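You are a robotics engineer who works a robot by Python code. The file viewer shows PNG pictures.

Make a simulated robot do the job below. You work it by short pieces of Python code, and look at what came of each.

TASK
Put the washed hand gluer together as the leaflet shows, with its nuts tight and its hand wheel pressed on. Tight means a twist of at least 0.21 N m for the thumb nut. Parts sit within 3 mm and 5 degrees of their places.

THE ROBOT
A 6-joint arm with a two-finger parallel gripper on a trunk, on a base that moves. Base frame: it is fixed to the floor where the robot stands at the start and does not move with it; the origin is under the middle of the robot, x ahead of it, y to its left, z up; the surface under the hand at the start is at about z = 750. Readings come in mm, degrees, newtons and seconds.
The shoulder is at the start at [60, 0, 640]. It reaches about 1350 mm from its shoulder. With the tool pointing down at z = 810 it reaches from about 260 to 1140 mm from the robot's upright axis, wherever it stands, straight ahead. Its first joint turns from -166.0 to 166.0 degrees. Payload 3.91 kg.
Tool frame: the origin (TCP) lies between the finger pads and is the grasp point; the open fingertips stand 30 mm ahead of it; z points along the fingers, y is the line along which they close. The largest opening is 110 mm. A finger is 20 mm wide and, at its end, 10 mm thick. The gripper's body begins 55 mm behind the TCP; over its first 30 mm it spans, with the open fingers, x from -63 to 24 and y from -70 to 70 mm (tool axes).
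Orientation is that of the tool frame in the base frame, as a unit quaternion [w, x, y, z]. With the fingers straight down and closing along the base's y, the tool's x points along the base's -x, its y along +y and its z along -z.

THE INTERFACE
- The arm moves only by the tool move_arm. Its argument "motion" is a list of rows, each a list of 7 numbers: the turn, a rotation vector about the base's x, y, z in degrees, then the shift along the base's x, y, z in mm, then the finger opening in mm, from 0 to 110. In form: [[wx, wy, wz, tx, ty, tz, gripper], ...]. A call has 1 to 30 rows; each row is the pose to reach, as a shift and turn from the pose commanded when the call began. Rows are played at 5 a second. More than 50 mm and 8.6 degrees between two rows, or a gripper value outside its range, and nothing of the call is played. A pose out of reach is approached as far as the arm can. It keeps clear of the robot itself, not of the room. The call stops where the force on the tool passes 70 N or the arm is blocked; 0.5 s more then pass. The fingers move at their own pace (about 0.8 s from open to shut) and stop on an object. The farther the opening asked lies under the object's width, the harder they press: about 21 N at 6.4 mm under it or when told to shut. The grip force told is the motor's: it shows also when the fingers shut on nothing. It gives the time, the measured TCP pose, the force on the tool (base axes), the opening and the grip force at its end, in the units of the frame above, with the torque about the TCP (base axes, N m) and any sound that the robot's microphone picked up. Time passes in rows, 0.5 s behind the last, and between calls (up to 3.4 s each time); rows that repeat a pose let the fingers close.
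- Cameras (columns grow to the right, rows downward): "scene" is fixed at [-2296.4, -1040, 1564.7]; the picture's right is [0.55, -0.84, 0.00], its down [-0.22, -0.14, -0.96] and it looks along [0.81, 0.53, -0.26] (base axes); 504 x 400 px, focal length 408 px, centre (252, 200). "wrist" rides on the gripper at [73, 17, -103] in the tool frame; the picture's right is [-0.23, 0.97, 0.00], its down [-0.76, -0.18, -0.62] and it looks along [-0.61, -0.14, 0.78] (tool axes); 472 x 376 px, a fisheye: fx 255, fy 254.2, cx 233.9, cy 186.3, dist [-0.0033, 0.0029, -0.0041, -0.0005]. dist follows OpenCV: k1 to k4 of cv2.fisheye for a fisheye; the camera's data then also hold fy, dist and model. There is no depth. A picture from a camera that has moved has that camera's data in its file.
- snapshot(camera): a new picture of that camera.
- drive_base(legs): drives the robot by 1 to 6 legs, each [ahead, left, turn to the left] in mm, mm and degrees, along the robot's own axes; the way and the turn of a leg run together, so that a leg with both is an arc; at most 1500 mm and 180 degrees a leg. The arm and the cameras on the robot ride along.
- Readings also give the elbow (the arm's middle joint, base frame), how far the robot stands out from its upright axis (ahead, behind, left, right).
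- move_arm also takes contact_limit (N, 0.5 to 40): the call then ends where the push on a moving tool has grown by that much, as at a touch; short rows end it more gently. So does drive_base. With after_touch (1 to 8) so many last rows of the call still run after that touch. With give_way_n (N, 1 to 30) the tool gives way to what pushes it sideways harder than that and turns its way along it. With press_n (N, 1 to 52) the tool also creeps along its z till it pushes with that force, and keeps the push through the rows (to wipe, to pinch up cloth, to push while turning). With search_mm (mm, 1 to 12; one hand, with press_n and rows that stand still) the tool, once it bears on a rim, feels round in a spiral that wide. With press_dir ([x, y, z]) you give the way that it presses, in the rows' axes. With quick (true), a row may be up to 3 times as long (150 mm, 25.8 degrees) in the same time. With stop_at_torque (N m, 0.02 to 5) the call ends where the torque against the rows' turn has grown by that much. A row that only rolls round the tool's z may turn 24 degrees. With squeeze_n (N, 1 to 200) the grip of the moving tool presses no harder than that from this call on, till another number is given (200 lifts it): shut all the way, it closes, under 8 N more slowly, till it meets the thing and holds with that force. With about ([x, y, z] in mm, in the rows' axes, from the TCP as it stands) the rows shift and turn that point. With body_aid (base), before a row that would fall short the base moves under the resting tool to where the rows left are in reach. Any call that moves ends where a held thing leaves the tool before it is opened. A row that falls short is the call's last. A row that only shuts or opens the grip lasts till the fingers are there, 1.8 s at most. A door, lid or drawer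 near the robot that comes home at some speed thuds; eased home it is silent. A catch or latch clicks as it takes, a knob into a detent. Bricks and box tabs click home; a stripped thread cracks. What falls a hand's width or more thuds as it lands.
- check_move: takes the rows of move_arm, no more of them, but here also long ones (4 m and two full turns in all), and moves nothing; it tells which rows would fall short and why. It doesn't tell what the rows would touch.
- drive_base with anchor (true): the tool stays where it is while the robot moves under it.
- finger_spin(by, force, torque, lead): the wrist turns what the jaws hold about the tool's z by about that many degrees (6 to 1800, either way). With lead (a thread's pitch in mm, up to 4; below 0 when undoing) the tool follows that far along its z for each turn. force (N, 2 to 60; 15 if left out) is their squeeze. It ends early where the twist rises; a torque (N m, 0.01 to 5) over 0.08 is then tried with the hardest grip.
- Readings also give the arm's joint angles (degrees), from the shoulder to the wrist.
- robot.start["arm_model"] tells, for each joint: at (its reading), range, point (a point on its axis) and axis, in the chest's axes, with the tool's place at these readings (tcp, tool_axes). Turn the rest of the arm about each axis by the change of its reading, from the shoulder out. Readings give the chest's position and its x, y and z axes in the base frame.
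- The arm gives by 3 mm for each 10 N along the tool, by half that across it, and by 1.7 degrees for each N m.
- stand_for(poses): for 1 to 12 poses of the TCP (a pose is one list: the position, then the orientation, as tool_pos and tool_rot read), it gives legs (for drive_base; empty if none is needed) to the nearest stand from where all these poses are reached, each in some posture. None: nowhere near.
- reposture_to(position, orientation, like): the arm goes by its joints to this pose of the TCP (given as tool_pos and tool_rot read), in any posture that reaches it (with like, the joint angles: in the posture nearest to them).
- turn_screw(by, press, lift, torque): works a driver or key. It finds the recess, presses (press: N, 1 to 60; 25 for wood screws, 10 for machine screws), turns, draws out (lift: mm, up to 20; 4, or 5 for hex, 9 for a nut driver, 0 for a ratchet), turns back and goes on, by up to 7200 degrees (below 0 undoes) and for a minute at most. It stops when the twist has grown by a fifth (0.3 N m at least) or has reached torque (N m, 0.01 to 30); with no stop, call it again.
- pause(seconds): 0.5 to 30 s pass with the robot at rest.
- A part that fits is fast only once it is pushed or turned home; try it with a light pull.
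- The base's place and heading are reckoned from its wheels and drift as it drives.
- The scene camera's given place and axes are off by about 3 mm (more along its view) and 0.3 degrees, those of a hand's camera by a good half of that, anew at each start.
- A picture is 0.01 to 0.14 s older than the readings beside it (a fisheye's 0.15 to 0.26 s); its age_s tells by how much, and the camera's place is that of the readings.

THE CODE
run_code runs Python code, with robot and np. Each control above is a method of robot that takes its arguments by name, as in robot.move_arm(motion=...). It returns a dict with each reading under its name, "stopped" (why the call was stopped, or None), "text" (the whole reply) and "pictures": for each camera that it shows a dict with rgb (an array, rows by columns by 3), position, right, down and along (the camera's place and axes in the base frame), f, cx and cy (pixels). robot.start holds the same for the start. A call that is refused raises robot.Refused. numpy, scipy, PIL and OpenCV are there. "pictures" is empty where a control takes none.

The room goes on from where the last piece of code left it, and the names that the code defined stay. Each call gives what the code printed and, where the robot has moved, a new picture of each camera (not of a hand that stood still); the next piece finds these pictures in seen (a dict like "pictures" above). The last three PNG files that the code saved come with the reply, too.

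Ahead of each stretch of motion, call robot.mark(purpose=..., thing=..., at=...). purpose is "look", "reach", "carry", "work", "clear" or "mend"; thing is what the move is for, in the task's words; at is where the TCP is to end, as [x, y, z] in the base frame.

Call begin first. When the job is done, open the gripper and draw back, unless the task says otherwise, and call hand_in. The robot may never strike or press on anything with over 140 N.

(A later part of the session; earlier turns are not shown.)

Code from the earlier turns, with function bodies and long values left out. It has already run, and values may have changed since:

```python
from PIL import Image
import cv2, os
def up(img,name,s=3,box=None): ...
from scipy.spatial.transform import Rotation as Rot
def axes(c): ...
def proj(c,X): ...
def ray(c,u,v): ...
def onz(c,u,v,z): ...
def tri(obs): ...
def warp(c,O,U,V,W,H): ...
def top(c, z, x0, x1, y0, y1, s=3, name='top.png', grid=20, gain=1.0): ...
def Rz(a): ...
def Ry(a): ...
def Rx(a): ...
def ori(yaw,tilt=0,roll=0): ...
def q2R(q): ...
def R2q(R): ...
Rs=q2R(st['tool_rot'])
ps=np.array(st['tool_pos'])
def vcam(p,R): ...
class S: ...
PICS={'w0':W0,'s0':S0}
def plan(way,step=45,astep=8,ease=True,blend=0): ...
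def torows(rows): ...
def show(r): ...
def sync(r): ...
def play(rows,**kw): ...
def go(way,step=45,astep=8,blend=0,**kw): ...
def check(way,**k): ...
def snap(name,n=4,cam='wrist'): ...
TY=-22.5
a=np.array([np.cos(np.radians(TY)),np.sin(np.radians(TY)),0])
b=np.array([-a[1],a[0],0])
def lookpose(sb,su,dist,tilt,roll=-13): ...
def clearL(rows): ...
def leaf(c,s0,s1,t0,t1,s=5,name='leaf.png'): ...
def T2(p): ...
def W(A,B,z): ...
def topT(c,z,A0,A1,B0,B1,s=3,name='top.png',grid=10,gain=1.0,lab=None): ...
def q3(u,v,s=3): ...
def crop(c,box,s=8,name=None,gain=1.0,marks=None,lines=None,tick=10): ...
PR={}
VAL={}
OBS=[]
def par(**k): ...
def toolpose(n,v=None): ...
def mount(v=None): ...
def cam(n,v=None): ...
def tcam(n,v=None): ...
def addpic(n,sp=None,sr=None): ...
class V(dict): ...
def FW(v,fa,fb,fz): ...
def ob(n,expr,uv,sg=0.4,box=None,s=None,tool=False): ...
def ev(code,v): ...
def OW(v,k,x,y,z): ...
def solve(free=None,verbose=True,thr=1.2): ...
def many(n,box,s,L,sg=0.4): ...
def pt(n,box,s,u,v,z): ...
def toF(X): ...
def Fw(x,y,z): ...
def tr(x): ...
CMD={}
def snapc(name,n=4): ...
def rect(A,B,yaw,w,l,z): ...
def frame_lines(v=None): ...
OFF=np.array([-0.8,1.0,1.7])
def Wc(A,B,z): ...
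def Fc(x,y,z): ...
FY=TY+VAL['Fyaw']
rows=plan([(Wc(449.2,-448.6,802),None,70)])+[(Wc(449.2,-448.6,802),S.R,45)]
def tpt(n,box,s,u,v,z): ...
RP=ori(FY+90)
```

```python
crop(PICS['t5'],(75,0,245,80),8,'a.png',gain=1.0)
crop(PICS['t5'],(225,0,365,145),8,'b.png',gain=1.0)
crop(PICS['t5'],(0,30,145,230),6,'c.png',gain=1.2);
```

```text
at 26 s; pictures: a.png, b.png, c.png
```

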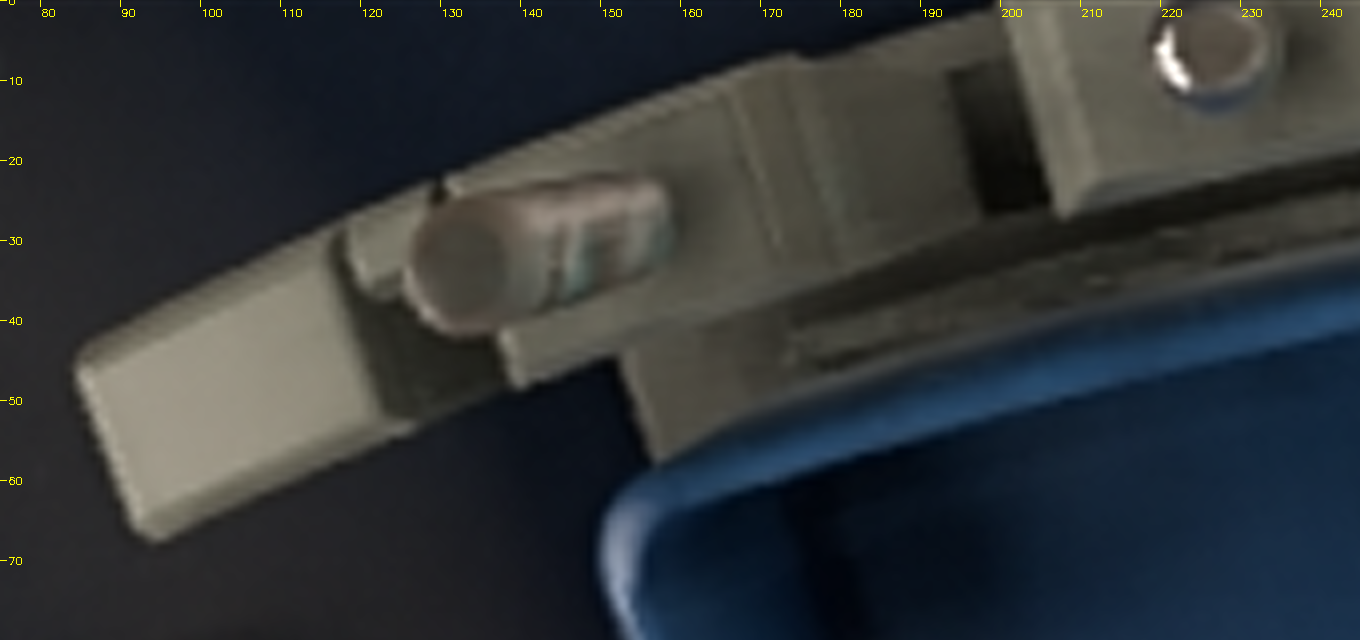

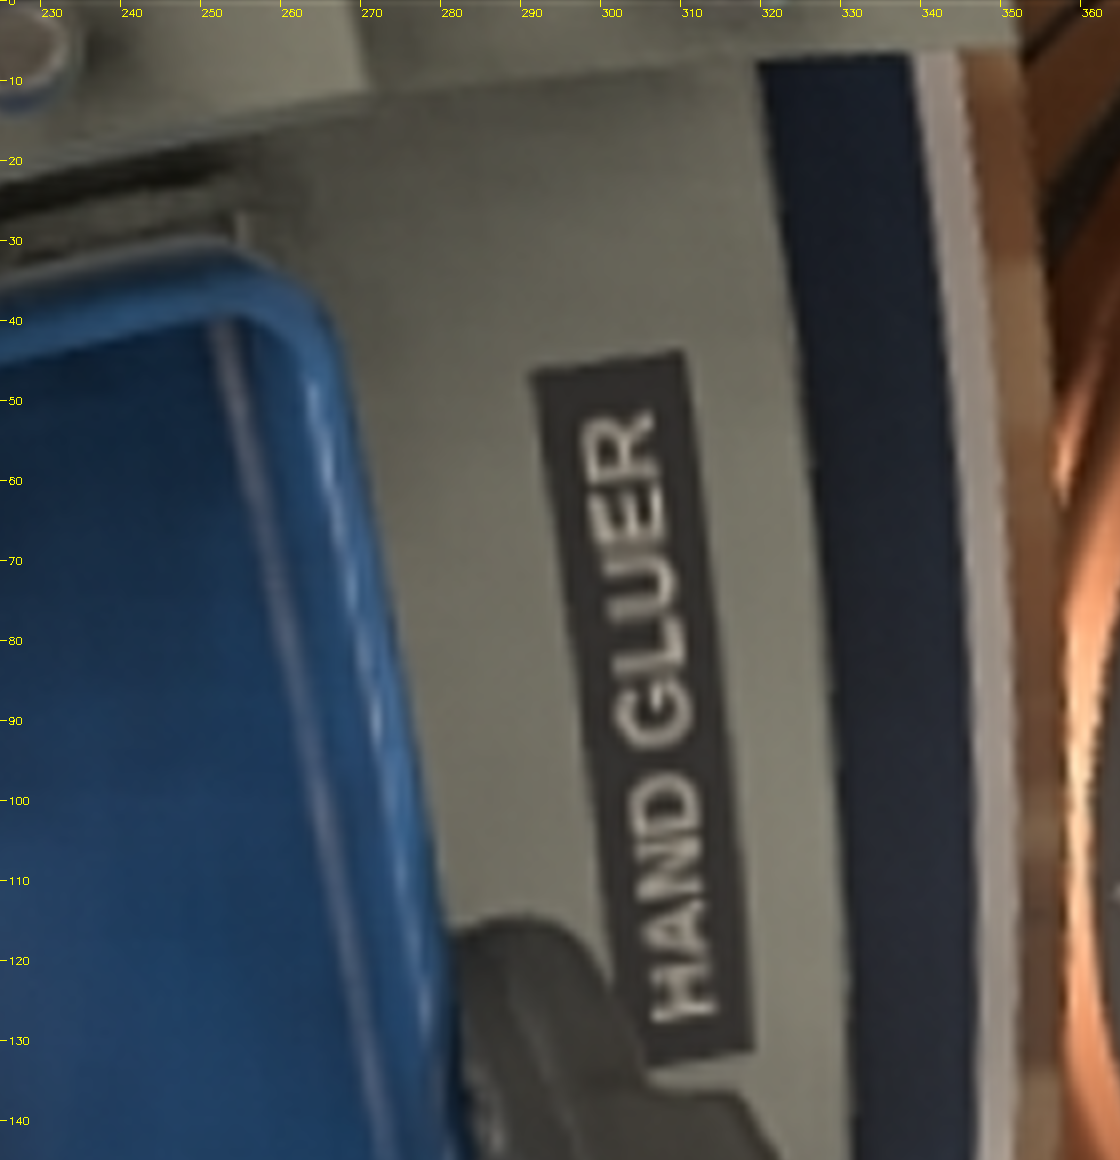

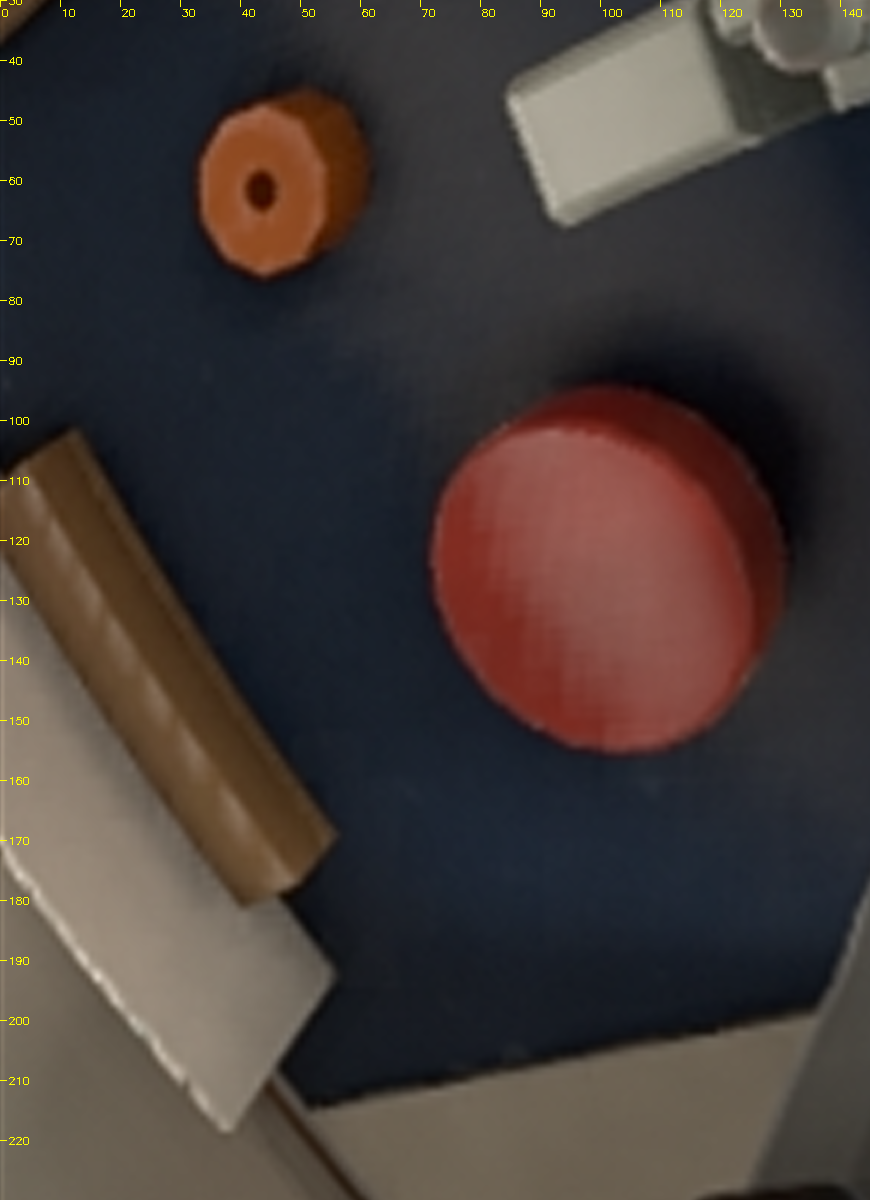

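```python
many('t5',(75,0),8,[('F(p3,-bp,h2+hs)',463,265),('F(p2,-bp,h2+hp)',1212,48)],.5)
many('t5',(75,0),8,[('F(ca2,-bi,h2)',148,545),('F(ca2,-bo,h2)',76,362)],1.)
many('t5',(225,0),8,[('F(la0,-lb,0)',683,350),('F(la1,-lb,0)',528,372),('F(la0,lb,0)',755,1051),('F(ca1,-bi,h2)',370,90)],.4)
par(n2A=665.,n2B=-270.)
ob('t5','W(n2A,n2B,nz)',(261,190),.4,(0,30),6); ob('w0','W(n2A,n2B,nz)',q3(502,194))
def tie(n):
    "prior that the true pose is near the commanded pose plus a common offset"
    def f(v,n=n): 
        p,R=toolpose(n,v); return T2(p-CMD[n][0])-[v['oA'],v['oB'],v['oz']]
    return f
solve()
for n in('t1','t5'): print(n,T2(toolpose(n)[0]-CMD[n][0]))
p,R=toolpose('t5'); print('tcp in frame',toF(T2(p)), 'yaw',np.degrees(np.arctan2(-R[0,1],R[1,1]))-TY-VAL['Fyaw'])
crop(cam('t5'),(60,0,460,235),3.5,'t1.png',gain=1.2,lines=frame_lines());
```

```text
rms 0.38
mx=-2.41(0.5), my=-0.86(0.4), mz=-0.73(1.0), mrx=-0.11(0.1), mry=-0.11(0.1), mrz=-0.10(0.1), FA=520.33(0.6), FB=-171.95(0.5), Fz=761.07(1.2), Fyaw=-0.18(0.1), zt=751.64(1.3), la0=-70.83(0.4), la1=-55.36(0.4), lb=39.84(0.2), ca0=-78.61(0.4), ca1=-30.59(0.3), ca2=44.41(0.4), bi=70.76(0.2), bo=82.04(0.2), h1=67.80(0.5), h2=101.53(0.5), sw=4.83(0.2), g0=23.41(0.6), g1=27.49(0.6), p1=-57.66(0.4), p2=-15.04(0.4), p3=14.07(0.4), bp=76.04(0.2), hp=8.51(0.3), hs=20.65(0.4), hsl=44.46(0.5), hg=41.68(0.7), pRA=520.76(1.0), pRB=47.76(1.2), pLA=522.61(1.3), pLB=200.56(2.0), pz=768.07(1.9), g1aA=451.61(0.8), g1aB=-2.75(0.9), g1bA=443.64(0.8), g1bB=24.87(1.0), g2aA=627.88(1.2), g2aB=-522.42(1.0), g2bA=656.51(1.3), g2bB=-523.34(1.0), gz=761.36(1.5), n1A=454.81(1.0), n1B=81.01(1.3), nz=763.54(1.9), lfA=616.02(1.0), lfB=-88.54(0.8), lfz=755.49(1.7), fo=56.34(0.4), fw=9.86(0.2), ft=30.16(0.7), d1A=516.20(0.7), d1B=-306.28(0.7),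 d2A=469.21(0.8), d2B=-46.14(0.8), lugb=112.06(0.7), luga0=-43.26(0.7), luga1=-18.65(0.7), lugz=-6.90(1.6), n2A=672.23(1.2), n2B=-269.79(0.7)
f1 [np.float64(0.71), np.float64(1.26), np.float64(-0.16), np.float64(-0.25), np.float64(-0.66), np.float64(0.22)]; f2 [np.float64(0.15), np.float64(-1.99), np.float64(-0.72), np.float64(0.01), np.float64(0.04), np.float64(-0.1)]; f3 [np.float64(0.62), np.float64(0.72), np.float64(-0.72), np.float64(0.14), np.float64(-0.12), np.float64(0.08)]; t1 [np.float64(-0.15), np.float64(-0.43), np.float64(-0.12), np.float64(-0.08), np.float64(0.01), np.float64(-0.02)]; t5 [np.float64(-1.36), np.float64(-0.2), np.float64(6.83), np.float64(-0.02), np.float64(0.29), np.float64(-0.23)]; w0 [np.float64(-0.29), np.float64(0.15), np.float64(0.3), np.float64(-0.05), np.float64(0.17), np.float64(0.03)]; 
  big t5 F(ca2,-bo,h2) [-1.  -1.3]
t1 [-0.7  0.8  2.6]
t5 [-0.8 -0.2  7.9]
tcp in frame [-0.4 -1.6 97.4] yaw 89.92942427190862
at 26 s; pictures: t1.png
```

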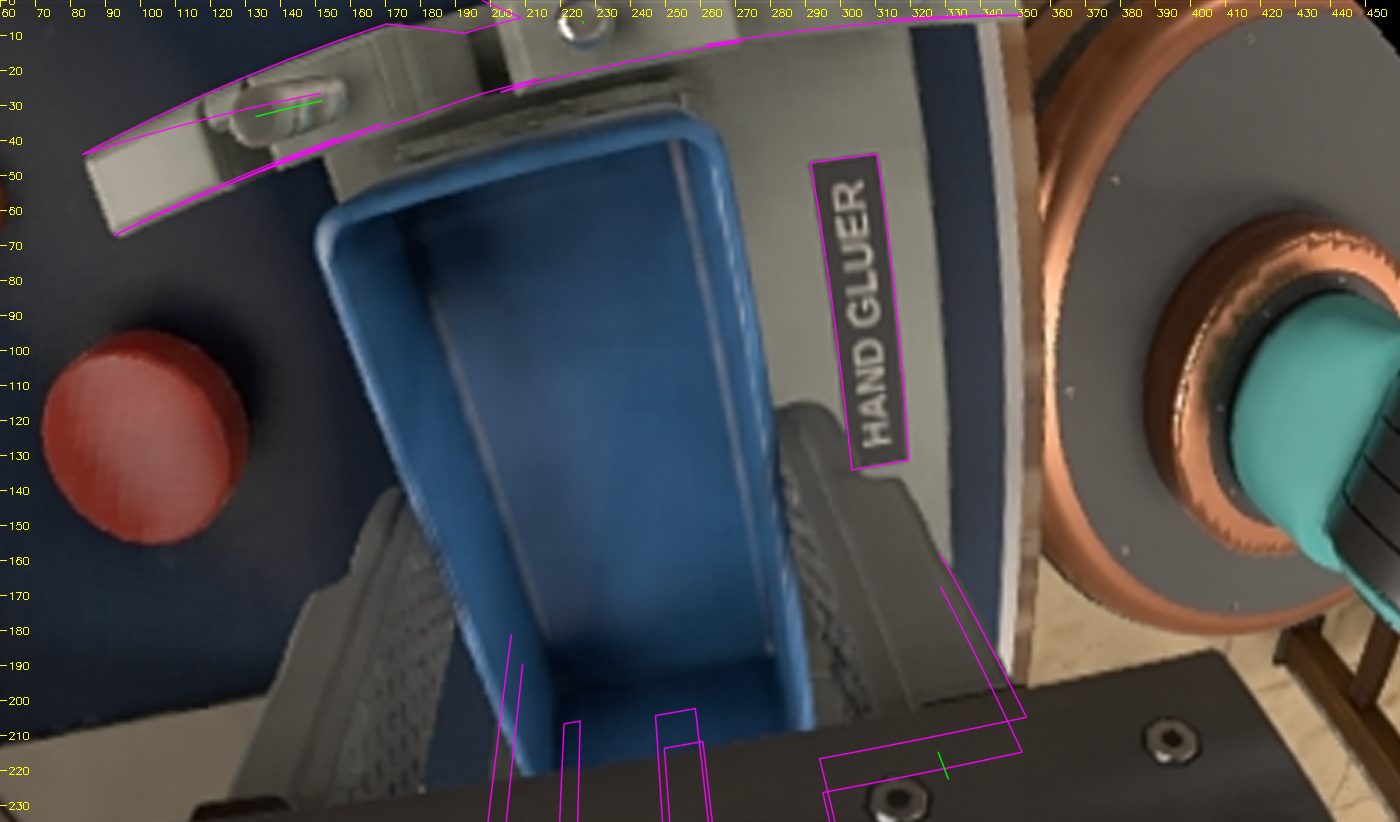

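```python
r=robot.snapshot(camera='wrist'); c=r['pictures']['wrist']; print(r['text'],c['position'],c['age_s'],PICS['t5']['position'],seen['wrist']['position'] if 'wrist' in seen else None)
PICS['t6']=c
o=[crop(PICS[k],(75,0,325,140),2.8) for k in('t5','t6')]
Image.fromarray(np.hstack(o)).save('a.png')
print(np.abs(c['rgb'].astype(float)-PICS['t5']['rgb']).mean())
```

```text
taken [ 371.7 -420.   954.7] 0.251 [ 371.7 -420.   954.7] [ 371.7 -420.   954.7]
2.82281101619786
at 26 s; pictures: a.png
```

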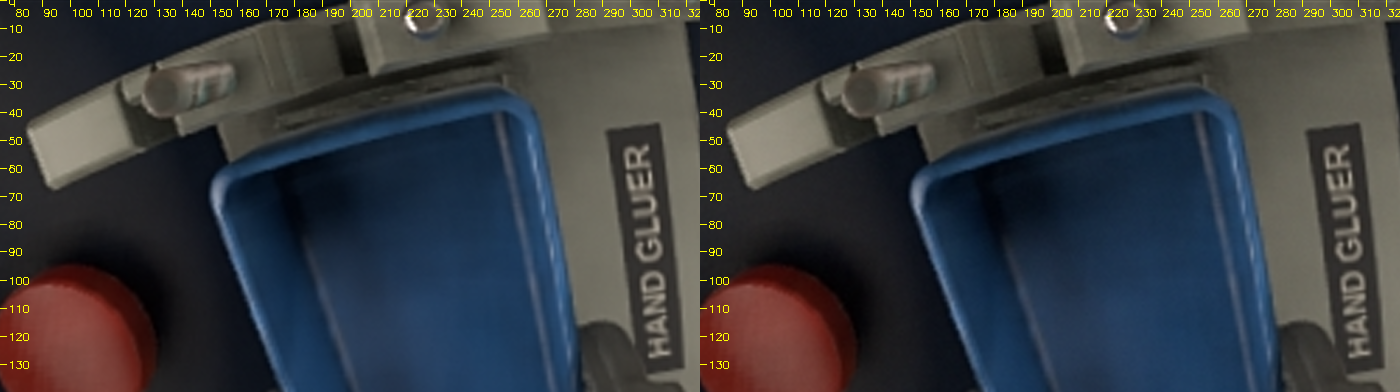

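```python
r=robot.pause(seconds=0.5); show(r)
r=robot.snapshot(camera='wrist'); c=r['pictures']['wrist']; print(r['text'],c['position'],c['age_s'])
PICS['t6']=c
o=[crop(PICS[k],(75,0,325,140),2.8) for k in('t5','t6')]
Image.fromarray(np.hstack(o)).save('a.png')
print(np.abs(c['rgb'].astype(float)-PICS['t5']['rgb']).mean())
```

```text
t 26.6 pos [ 413.3 -358.7  852.5] yaw 67.4 z [-0.002, -0.001, -1.0] F [-0.6, 0.0, -0.7] T [0.01, -0.01, 0.02] gap 55.2 gf 21.5 stopped None
   | mean force: [-0.35, 0.1, -0.58]
taken [ 371.8 -420.1  954.9] 0.229
9.058409683405458
at 27 s; pictures: scene, wrist, a.png
```

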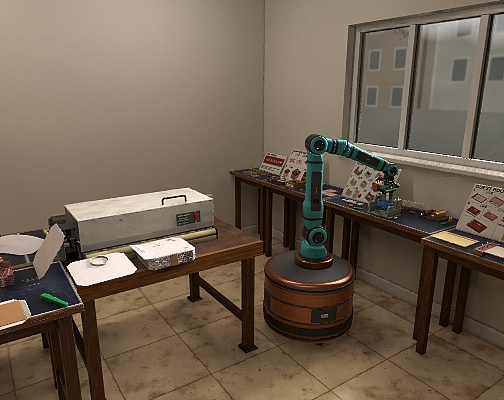

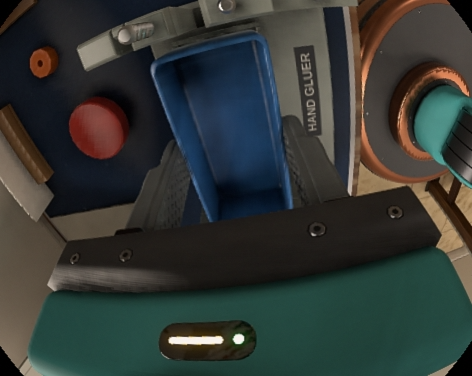

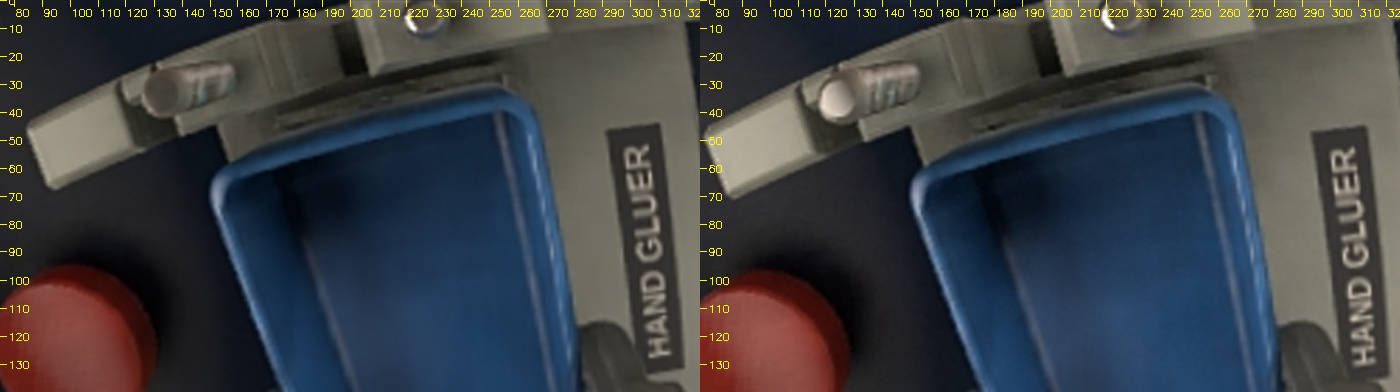

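```python
snapc('t6')
for n in('f1','f2','f3','t1','t5'):
    for k in 'xyz': PR[n+'_'+k]=(0,5.)
    for k in 'xyz': PR[n+'_r'+k]=(0,.7 if n in('f1','t1') else .2)
def track(ref,new,X,half=7,res=0.35,search=5):
    """find the point X (seen in ref) in picture new by matching a level patch"""
    cr,cn=cam(ref),cam(new); X=np.asarray(X)
    n1=int(half/res); n2=int((half+search)/res)
    A=warp(cr,X-(a+b)*n1*res,a*res,b*res,2*n1+1,2*n1+1).astype(np.float32); B=warp(cn,X-(a+b)*n2*res,a*res,b*res,2*n2+1,2*n2+1).astype(np.float32)
    m=cv2.matchTemplate(B,A,cv2.TM_CCOEFF_NORMED); i,j=np.unravel_index(m.argmax(),m.shape)
    def sub(x,y,z): return 0.5*(x-z)/(x-2*y+z)
    di=sub(m[i-1,j],m[i,j],m[i+1,j]) if 0<i<m.shape[0]-1 else 0; dj=sub(m[i,j-1],m[i,j],m[i,j+1]) if 0<j<m.shape[1]-1 else 0
    d=a*(j+dj-(n2-n1))*res+b*(i+di-(n2-n1))*res
    return proj(cn,X+d),m.max(),T2(d)[:2]
def transfer(ref,new,exprs=None,half=7,minq=0.85,sg=0.4,search=5):
    for o in list(OBS):
        if o[0]==ref and not o[4] and (exprs is None or o[1] in exprs):
            X=ev(o[5],VAL); Xr=onz(cam(ref),*o[2],X[2]); uv,q,d=track(ref,new,Xr,half,search=search)
            ok=q>minq and 2<uv[0]<469 and 2<uv[1]<373; print(o[1],uv,round(float(q),2),d,ok)
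            if ok: ob(new,o[1],uv,max(sg,o[3]))
transfer('t5','t6',half=4.5)
solve()
p,R=toolpose('t6'); print('tcp in frame',toF(T2(p)), 'yaw',np.degrees(np.arctan2(-R[0,1],R[1,1]))-TY-VAL['Fyaw'])
def ribs(h=5):
    return [[Fw(x,y,h) for x,y in[(-29,s*20),(-29,s*61),(29,s*61),(29,s*20)]] for s in(1,-1)]
crop(cam('t6'),(60,0,460,235),3.5,'t1.png',gain=1.2,lines=frame_lines()+ribs());
```

```text
t6 cmd [ 520.7 -173.4  850.5] read [ 521.2 -172.9  851.8] drot [-0.02, 0.05, 0.18]
F(p3,-bp,h2+hs) [127.   34.5] 0.67 [0.7 0.7] False
F(p2,-bp,h2+hp) [225.8   5.6] 0.9 [1.6 0.7] True
F(ca2,-bi,h2) [86.1 71.3] 0.99 [1.4 0.5] True
F(ca2,-bo,h2) [76.6 47.4] 1.0 [1.4 0.7] True
F(la0,-lb,0) [312.9  44.6] 0.99 [1.9 0.4] True
F(la1,-lb,0) [292.8  47.3] 0.99 [1.9 0.4] True
F(la0,lb,0) [321.7 134. ] 0.95 [ 1.3 -0.1] True
F(ca1,-bi,h2) [273.5  11.8] 0.95 [1.8 0.8] True
W(n2A,n2B,nz) [39.6 63. ] 0.98 [1.8 1.3] True
rms 0.35
mx=-2.76(0.7), my=-1.18(0.4), mz=-0.33(1.2), mrx=-0.16(0.1), mry=-0.10(0.1), mrz=-0.10(0.1), FA=521.93(0.7), FB=-171.10(0.8), Fz=759.81(1.7), Fyaw=-0.07(0.2), zt=750.21(1.8), la0=-70.79(0.5), la1=-55.19(0.5), lb=39.81(0.2), ca0=-78.56(0.5), ca1=-30.70(0.3), ca2=44.49(0.5), bi=70.77(0.4), bo=82.01(0.5), h1=67.52(0.5), h2=101.23(0.6), sw=4.81(0.2), g0=23.54(0.6), g1=27.52(0.6), p1=-57.67(0.5), p2=-15.22(0.3), p3=14.07(0.4), bp=76.04(0.4), hp=8.52(0.3), hs=20.66(0.4), hsl=44.38(0.6), hg=41.67(0.7), pRA=521.73(1.1), pRB=48.32(1.7), pLA=523.21(1.5), pLB=200.78(2.7), pz=767.27(2.3), g1aA=452.94(1.0), g1aB=-2.24(1.5), g1bA=444.92(1.1), g1bB=25.27(1.6), g2aA=629.39(1.5), g2aB=-520.81(1.8), g2bA=657.94(1.6), g2bB=-521.72(1.8), gz=760.43(2.0), n1A=455.74(1.2), n1B=80.78(1.8), nz=763.52(2.1), lfA=617.38(1.0), lfB=-87.67(1.1), lfz=754.58(2.0), fo=56.12(0.4), fw=9.82(0.2), ft=30.00(0.7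), d1A=518.07(1.0), d1B=-305.27(1.0), d2A=470.75(0.9), d2B=-45.43(1.2), lugb=111.90(0.9), luga0=-43.09(0.8), luga1=-18.50(0.8), lugz=-7.19(1.9), n2A=673.29(1.3), n2B=-268.79(0.9)
f1 [np.float64(1.5), np.float64(2.19), np.float64(-1.53), np.float64(-0.52), np.float64(-0.91), np.float64(0.37)]; f2 [np.float64(1.67), np.float64(-1.79), np.float64(-1.95), np.float64(0.02), np.float64(-0.02), np.float64(0.03)]; f3 [np.float64(2.58), np.float64(1.21), np.float64(-2.41), np.float64(0.12), np.float64(-0.22), np.float64(0.16)]; t1 [np.float64(1.66), np.float64(-0.21), np.float64(-1.61), np.float64(-0.12), np.float64(-0.16), np.float64(0.05)]; t5 [np.float64(0.06), np.float64(-0.24), np.float64(6.26), np.float64(-0.07), np.float64(0.19), np.float64(-0.19)]; t6 [np.float64(-0.14), np.float64(-0.24), np.float64(0.08), np.float64(0.0), np.float64(0.02), np.float64(-0.17)]; w0 [np.float64(0.01), np.float64(0.22), np.float64(-0.02), np.float64(-0.03), np.float64(0.03), np.float64(0.09)]; 
tcp in frame [-0.8 -2.1 92.1] yaw 89.88907271549846
at 27 s; pictures: t1.png
```

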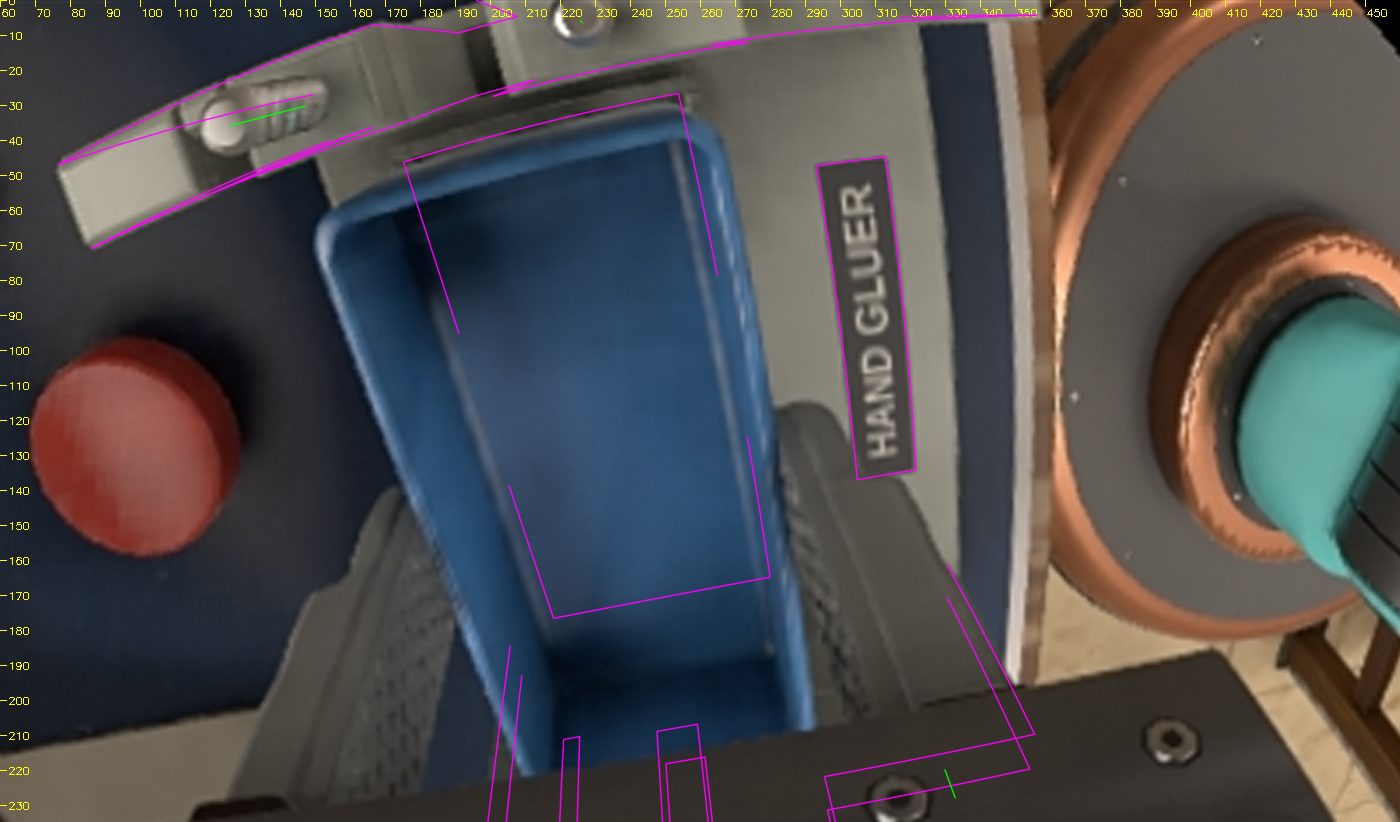

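```python
e=[tpt('t3',(100,0),5,u,v,30.0) for u,v in[(550,212),(750,1053),(350,440),(818,250)]]; print(e)
for nm,(u,v) in dict(l1=(275,420),l2=(380,700),l3=(535,1060),r1=(835,260),r2=(905,620),r3=(950,1000),e1=(400,268),e2=(700,183)).items(): print(nm,tpt('t4',(100,0),5,u,v,14.8))
for nm,(u,v) in dict(frontribtop=(800,358),frontribtop2=(460,418),rearribfoot=(520,663),rearribfoot2=(880,593),rearribtop=(520,682),endR=(365,550),endL=(965,450)).items():
    print(nm,[toF(pt('f2',(125,30),5.5,u,v,VAL['Fz']+h)) for h in(0,5)])
print('base front edge',toF(pt('f2',(125,30),5.5,600,125,VAL['Fz'])),'rear',toF(pt('f2',(125,30),5.5,700,697,VAL['Fz'])))
```

```text
[array([59.1,  1.4, 30. ]), array([-58.4,  -1.6,  30. ]), array([ 40.8, -26.1,  30. ]), array([49.1, 26.7, 30. ])]
l1 [ 48.4 -27.8  14.8]
l2 [ 16.  -27.9  14.8]
l3 [-38.6 -27.   14.8]
r1 [50.3 26.8 14.8]
r2 [12.5 27.4 14.8]
r3 [-40.6  26.8  14.8]
e1 [ 59.  -11.5  14.8]
e2 [59.8 16.5 14.8]
frontribtop [array([-28.4,  32.7,   0. ]), array([-30.2,  32.3,   5. ])]
frontribtop2 [array([-30.6, -36.5,   0. ]), array([-32.3, -35.6,   5. ])]
rearribfoot [array([ 28.7, -39.3,   0. ]), array([ 25.9, -38.3,   5. ])]
rearribfoot2 [array([28.4, 41.7,  0. ]), array([25.6, 41.1,  5. ])]
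rearribtop [array([ 33.5, -40.5,   0. ]), array([ 30.6, -39.5,   5. ])]
endR [array([ -6.5, -64.4,   0. ]), array([ -8.7, -62.9,   5. ])]
endL [array([-2.1, 63.8,  0. ]), array([-4.3, 62.8,  5. ])]
base front edge [-82.9   4.4   0. ] rear [46.5 -1.9  0. ]
at 27 s; pictures: none, as the robot has not moved
```

```python
def plan2(way,step=46,astep=8.3,rad=25,tail=(0.08,0.4)):
    """flowing path through way points (pos,R,grip): rounded corners, eased end"""
    pts=[(S.p,S.R,S.g)]
    for p,R,g in way: pts.append((pts[-1][0] if p is None else np.asarray(p,float),pts[-1][1] if R is None else R,pts[-1][2] if g is None else g))
    D=[pts[0]]; 
    for (p0,Ra,g0),(p1,Rb,g1) in zip(pts[:-1],pts[1:]):
        rv=Rot.from_matrix(Rb@Ra.T).as_rotvec(); n=max(2,int(max(np.linalg.norm(p1-p0),np.degrees(np.linalg.norm(rv))*5)))
        for i in range(1,n+1): D.append((p0+(p1-p0)*i/n,Rot.from_rotvec(rv*i/n).as_matrix()@Ra,g0+(g1-g0)*i/n))
    Pp=np.array([d[0] for d in D]); Q=Pp.copy()
    for i in range(len(D)):
        k=min(i,len(D)-1-i,int(rad)); Q[i]=Pp[i-k:i+k+1].mean(0)
    cost=np.r_[0,np.cumsum([max(np.linalg.norm(Q[i+1]-Q[i])/step,np.degrees(Rot.from_matrix(D[i+1][1]@D[i][1].T).magnitude())/astep,1e-6) for i in range(len(D)-1)])]
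    tot=cost[-1]; tl=[t*min(1,tot/1.2) for t in tail]; rest=tot-(tl[-1] if tl else 0); n=max(1,int(np.ceil(rest-1e-6)))
    ts=list(np.linspace(0,rest,n+1)[1:])+[tot-t for t in tl[-2::-1]]+([tot] if tl else [])
    rows=[]
    for t in ts:
        f=np.interp(t,cost,np.arange(len(D))); i=min(int(f),len(D)-2); w=f-i
        rv=Rot.from_matrix(D[i+1][1]@D[i][1].T).as_rotvec()
        rows.append((Q[i]*(1-w)+Q[i+1]*w,Rot.from_rotvec(rv*w).as_matrix()@D[i][1],D[i][2]*(1-w)+D[i+1][2]*w))
    return rows
def mv(way,step=46,astep=8.3,rad=25,tail=(0.05,0.35),**kw): return play(plan2(way,step,astep,rad,tail),**kw)
def dF(x,y,z): return Fw(x,y,z)-Fw(0,0,0)
p0=S.p.copy()
mv([(p0+dF(0,2.5,-30),None,None)],tail=(0.2,))
r=go([(p0+dF(0,2.5,-46),None,None)],step=4,contact_limit=4)
print(toF(T2(r['tool_pos'])))
```

```text
t 27.4 pos [ 416.2 -355.4  833.6] yaw 67.9 z [0.043, 0.051, -0.998] F [-0.1, 2.5, 30.9] T [1.9, -1.34, 0.23] gap 55.2 gf 20.9 stopped None
   | joints allow a turn about the tool's z of: [280.0, -60.0]
t 28.3 pos [ 417.2 -356.   834.5] yaw 67.8 z [0.051, 0.061, -0.997] F [0.1, 1.7, 3.6] T [0.2, -0.16, 0.02] gap 55.2 gf 21.2 stopped stopped in row 2: the force on the tool changed by as much as was asked; the commanded pose now lies on the row's line, as far along as the tool got
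   | joints allow a turn about the tool's z of: [290.0, -50.0]
   | stopped in row 2: the force on the tool changed by as much as was asked; the commanded pose now lies on the row's line, as far along as the tool got
[-0.3  1.9 74.7]
at 28 s; pictures: scene, wrist
```

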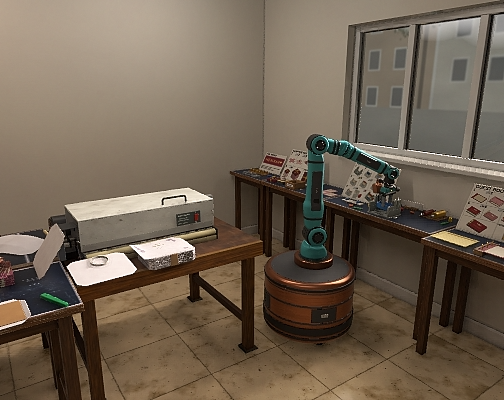

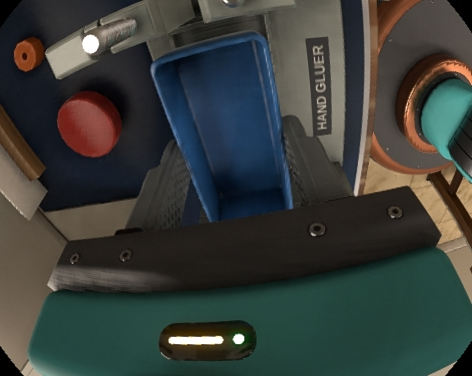

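```python
s=snap('s3',12,'scene')
p,R=S.p,S.R
def boxl(p,R,x0,x1,y0,y1,z0,z1):
    L=[[p+R@[x,y,z] for x,y in[(x0,y0),(x1,y0),(x1,y1),(x0,y1),(x0,y0)]] for z in(z0,z1)]
    return L
o1=crop(s,(362,160,412,220),14,gain=1.5);o2=crop(s,(362,160,412,220),14,gain=1.5,lines=frame_lines()+[(l,(0,255,255)) for l in boxl(p,R,-63,24,-70,70,-55,-85)])
Image.fromarray(np.hstack([o1,o2])).save('a.png')
p,R=toolpose('t1')
o1=crop(PICS['s2'],(392,165,442,220),14,gain=1.5);o2=crop(PICS['s2'],(392,165,442,220),14,gain=1.5,lines=[(l,(0,255,255)) for l in boxl(p,R,-63,24,-70,70,-55,-85)]+[[p+R@[0,y,30],p+R@[0,y,-55]] for y in(-44,44)])
Image.fromarray(np.hstack([o1,o2])).save('b.png')
```

```text
at 28 s; pictures: a.png, b.png
```

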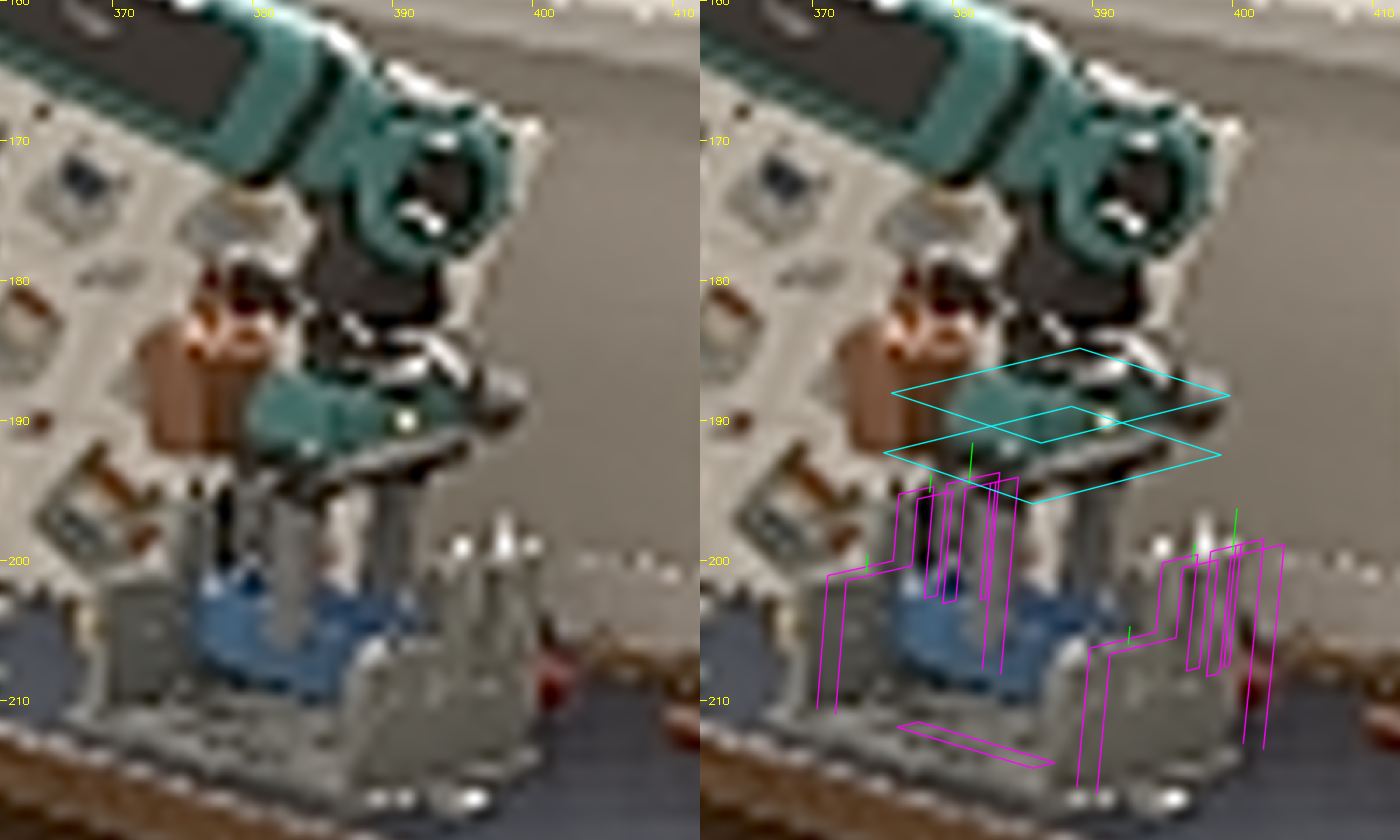

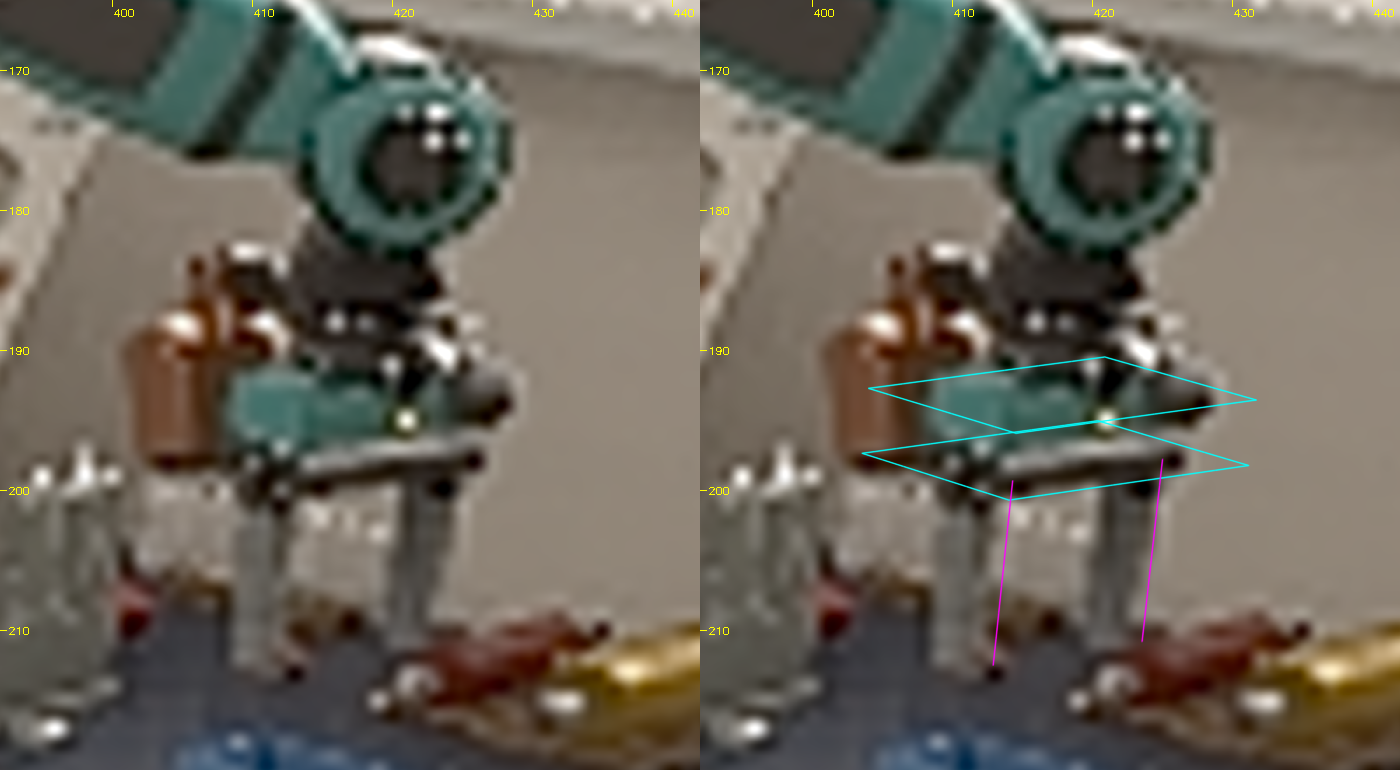

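```python
robot.mark(purpose='mend',thing='glue tray',at=W(505,-400,803).tolist())
SC={'s0':(ps,Rs),'s1':toolpose('l3'),'s2':toolpose('t1'),'s3':(S.p.copy(),S.R.copy())}
r=mv([(Fw(0,0,192),None,None)])
print(toF(T2(r['tool_pos'])),toF(T2(S.p)))
snap('s4',8,'scene'); SC['s4']=(np.array(r['tool_pos']),q2R(r['tool_rot']))
crop(PICS['s4'],(362,145,412,205),14,'a.png',gain=1.5);
```

```text
t 29.8 pos [ 416.7 -359.5  952.3] yaw 67.8 z [0.05, 0.055, -0.997] F [-0.2, -0.2, -0.2] T [-0.02, -0.03, 0.03] gap 55.2 gf 21.0 stopped None
   | joints allow a turn about the tool's z of: [280.0, -50.0]
[  0.6  -1.6 192.5] [  0.  -0. 192.]
at 30 s; pictures: scene, wrist, a.png
```

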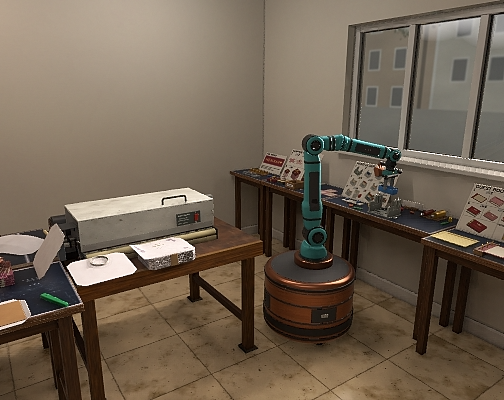

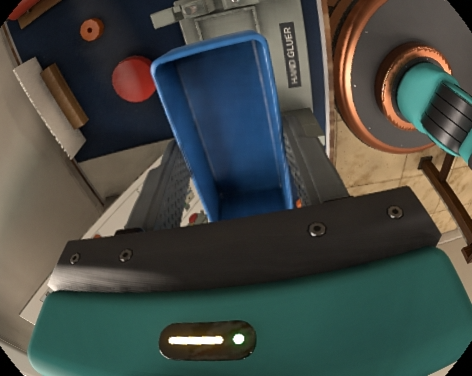

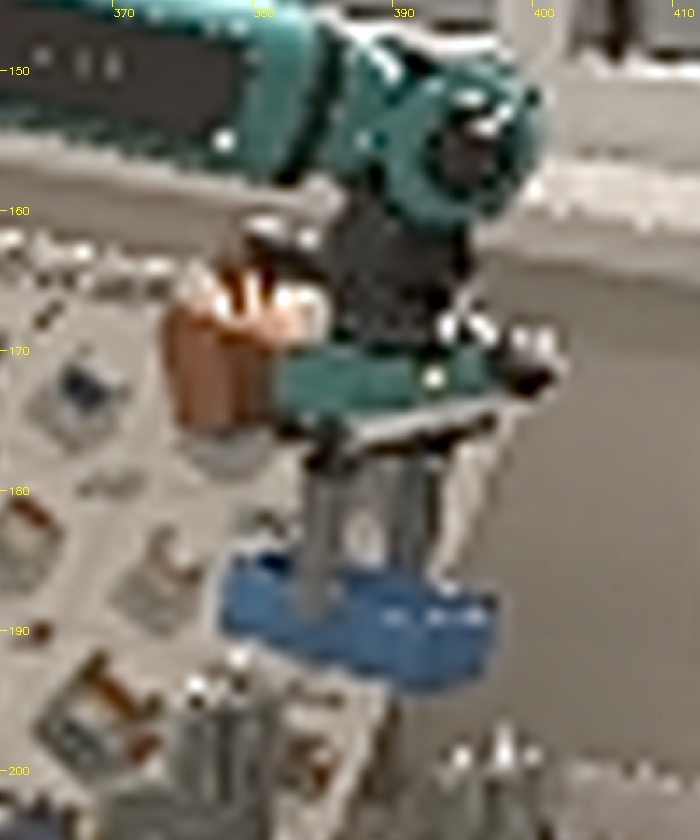

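```python
OFF=np.zeros(3); FY=TY+VAL['Fyaw']; RP=ori(FY+90)
sync(S.last)
r=mv([(W(512,-330,952),RP,None),(W(505,-405,900),RP,None),(W(505,-405,803),RP,None)])
if abs(r['ft_force'][2])<8:
    go([(None,None,68)])
    p1=np.array(r['tool_pos'])
    RT=ori(FY+90,21)
    mv([(S.p+W(0,-8,3.5),RT,68)])
    go([(None,None,45)])
    snapc('t7'); snap('s5',8,'scene'); SC['s5']=toolpose('t7')
    crop(PICS['s5'],(392,170,442,225),14,'a.png',gain=1.5);crop(PICS['t7'],(100,0,380,235),5,'t1.png',gain=1.2)
```

```text
t 32.3 pos [ 311.5 -566.1  802.4] yaw 67.6 z [-0.004, -0.001, -1.0] F [0.5, 0.6, 0.5] T [-0.06, -0.07, 0.01] gap 55.2 gf 20.9 stopped None
   | joints allow a turn about the tool's z of: [300.0, -30.0]
t 32.8 pos [ 311.6 -566.3  801.9] yaw 67.6 z [-0.004, -0.001, -1.0] F [0.3, -0.3, -0.3] T [0.0, 0.01, 0.02] gap 68.2 gf 0.1 stopped None
   | mean force: [0.29, 0.15, 0.42]
   | joints allow a turn about the tool's z of: [300.0, -30.0]
t 34.2 pos [ 309.2 -573.9  806.7] yaw 67.6 z [0.133, 0.328, -0.935] F [-0.8, -0.3, 0.3] T [-0.01, -0.03, 0.01] gap 68.2 gf 0.1 stopped None
   | joints allow a turn about the tool's z of: [310.0, -30.0]
t 34.7 pos [ 309.1 -574.1  806.4] yaw 67.5 z [0.137, 0.333, -0.933] F [0.5, 0.8, 0.8] T [-0.01, 0.05, 0.0] gap 55.0 gf 20.9 stopped None
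   | mean force: [0.24, 0.34, 0.5]
   | joints allow a turn about the tool's z of: [310.0, -30.0]
t7 cmd [ 505.  -413.   806.5] read [ 503.8 -412.   807.6] drot [0.24, 0.03, 0.09]
at 35 s; pictures: scene, wrist, a.png, t1.png
```

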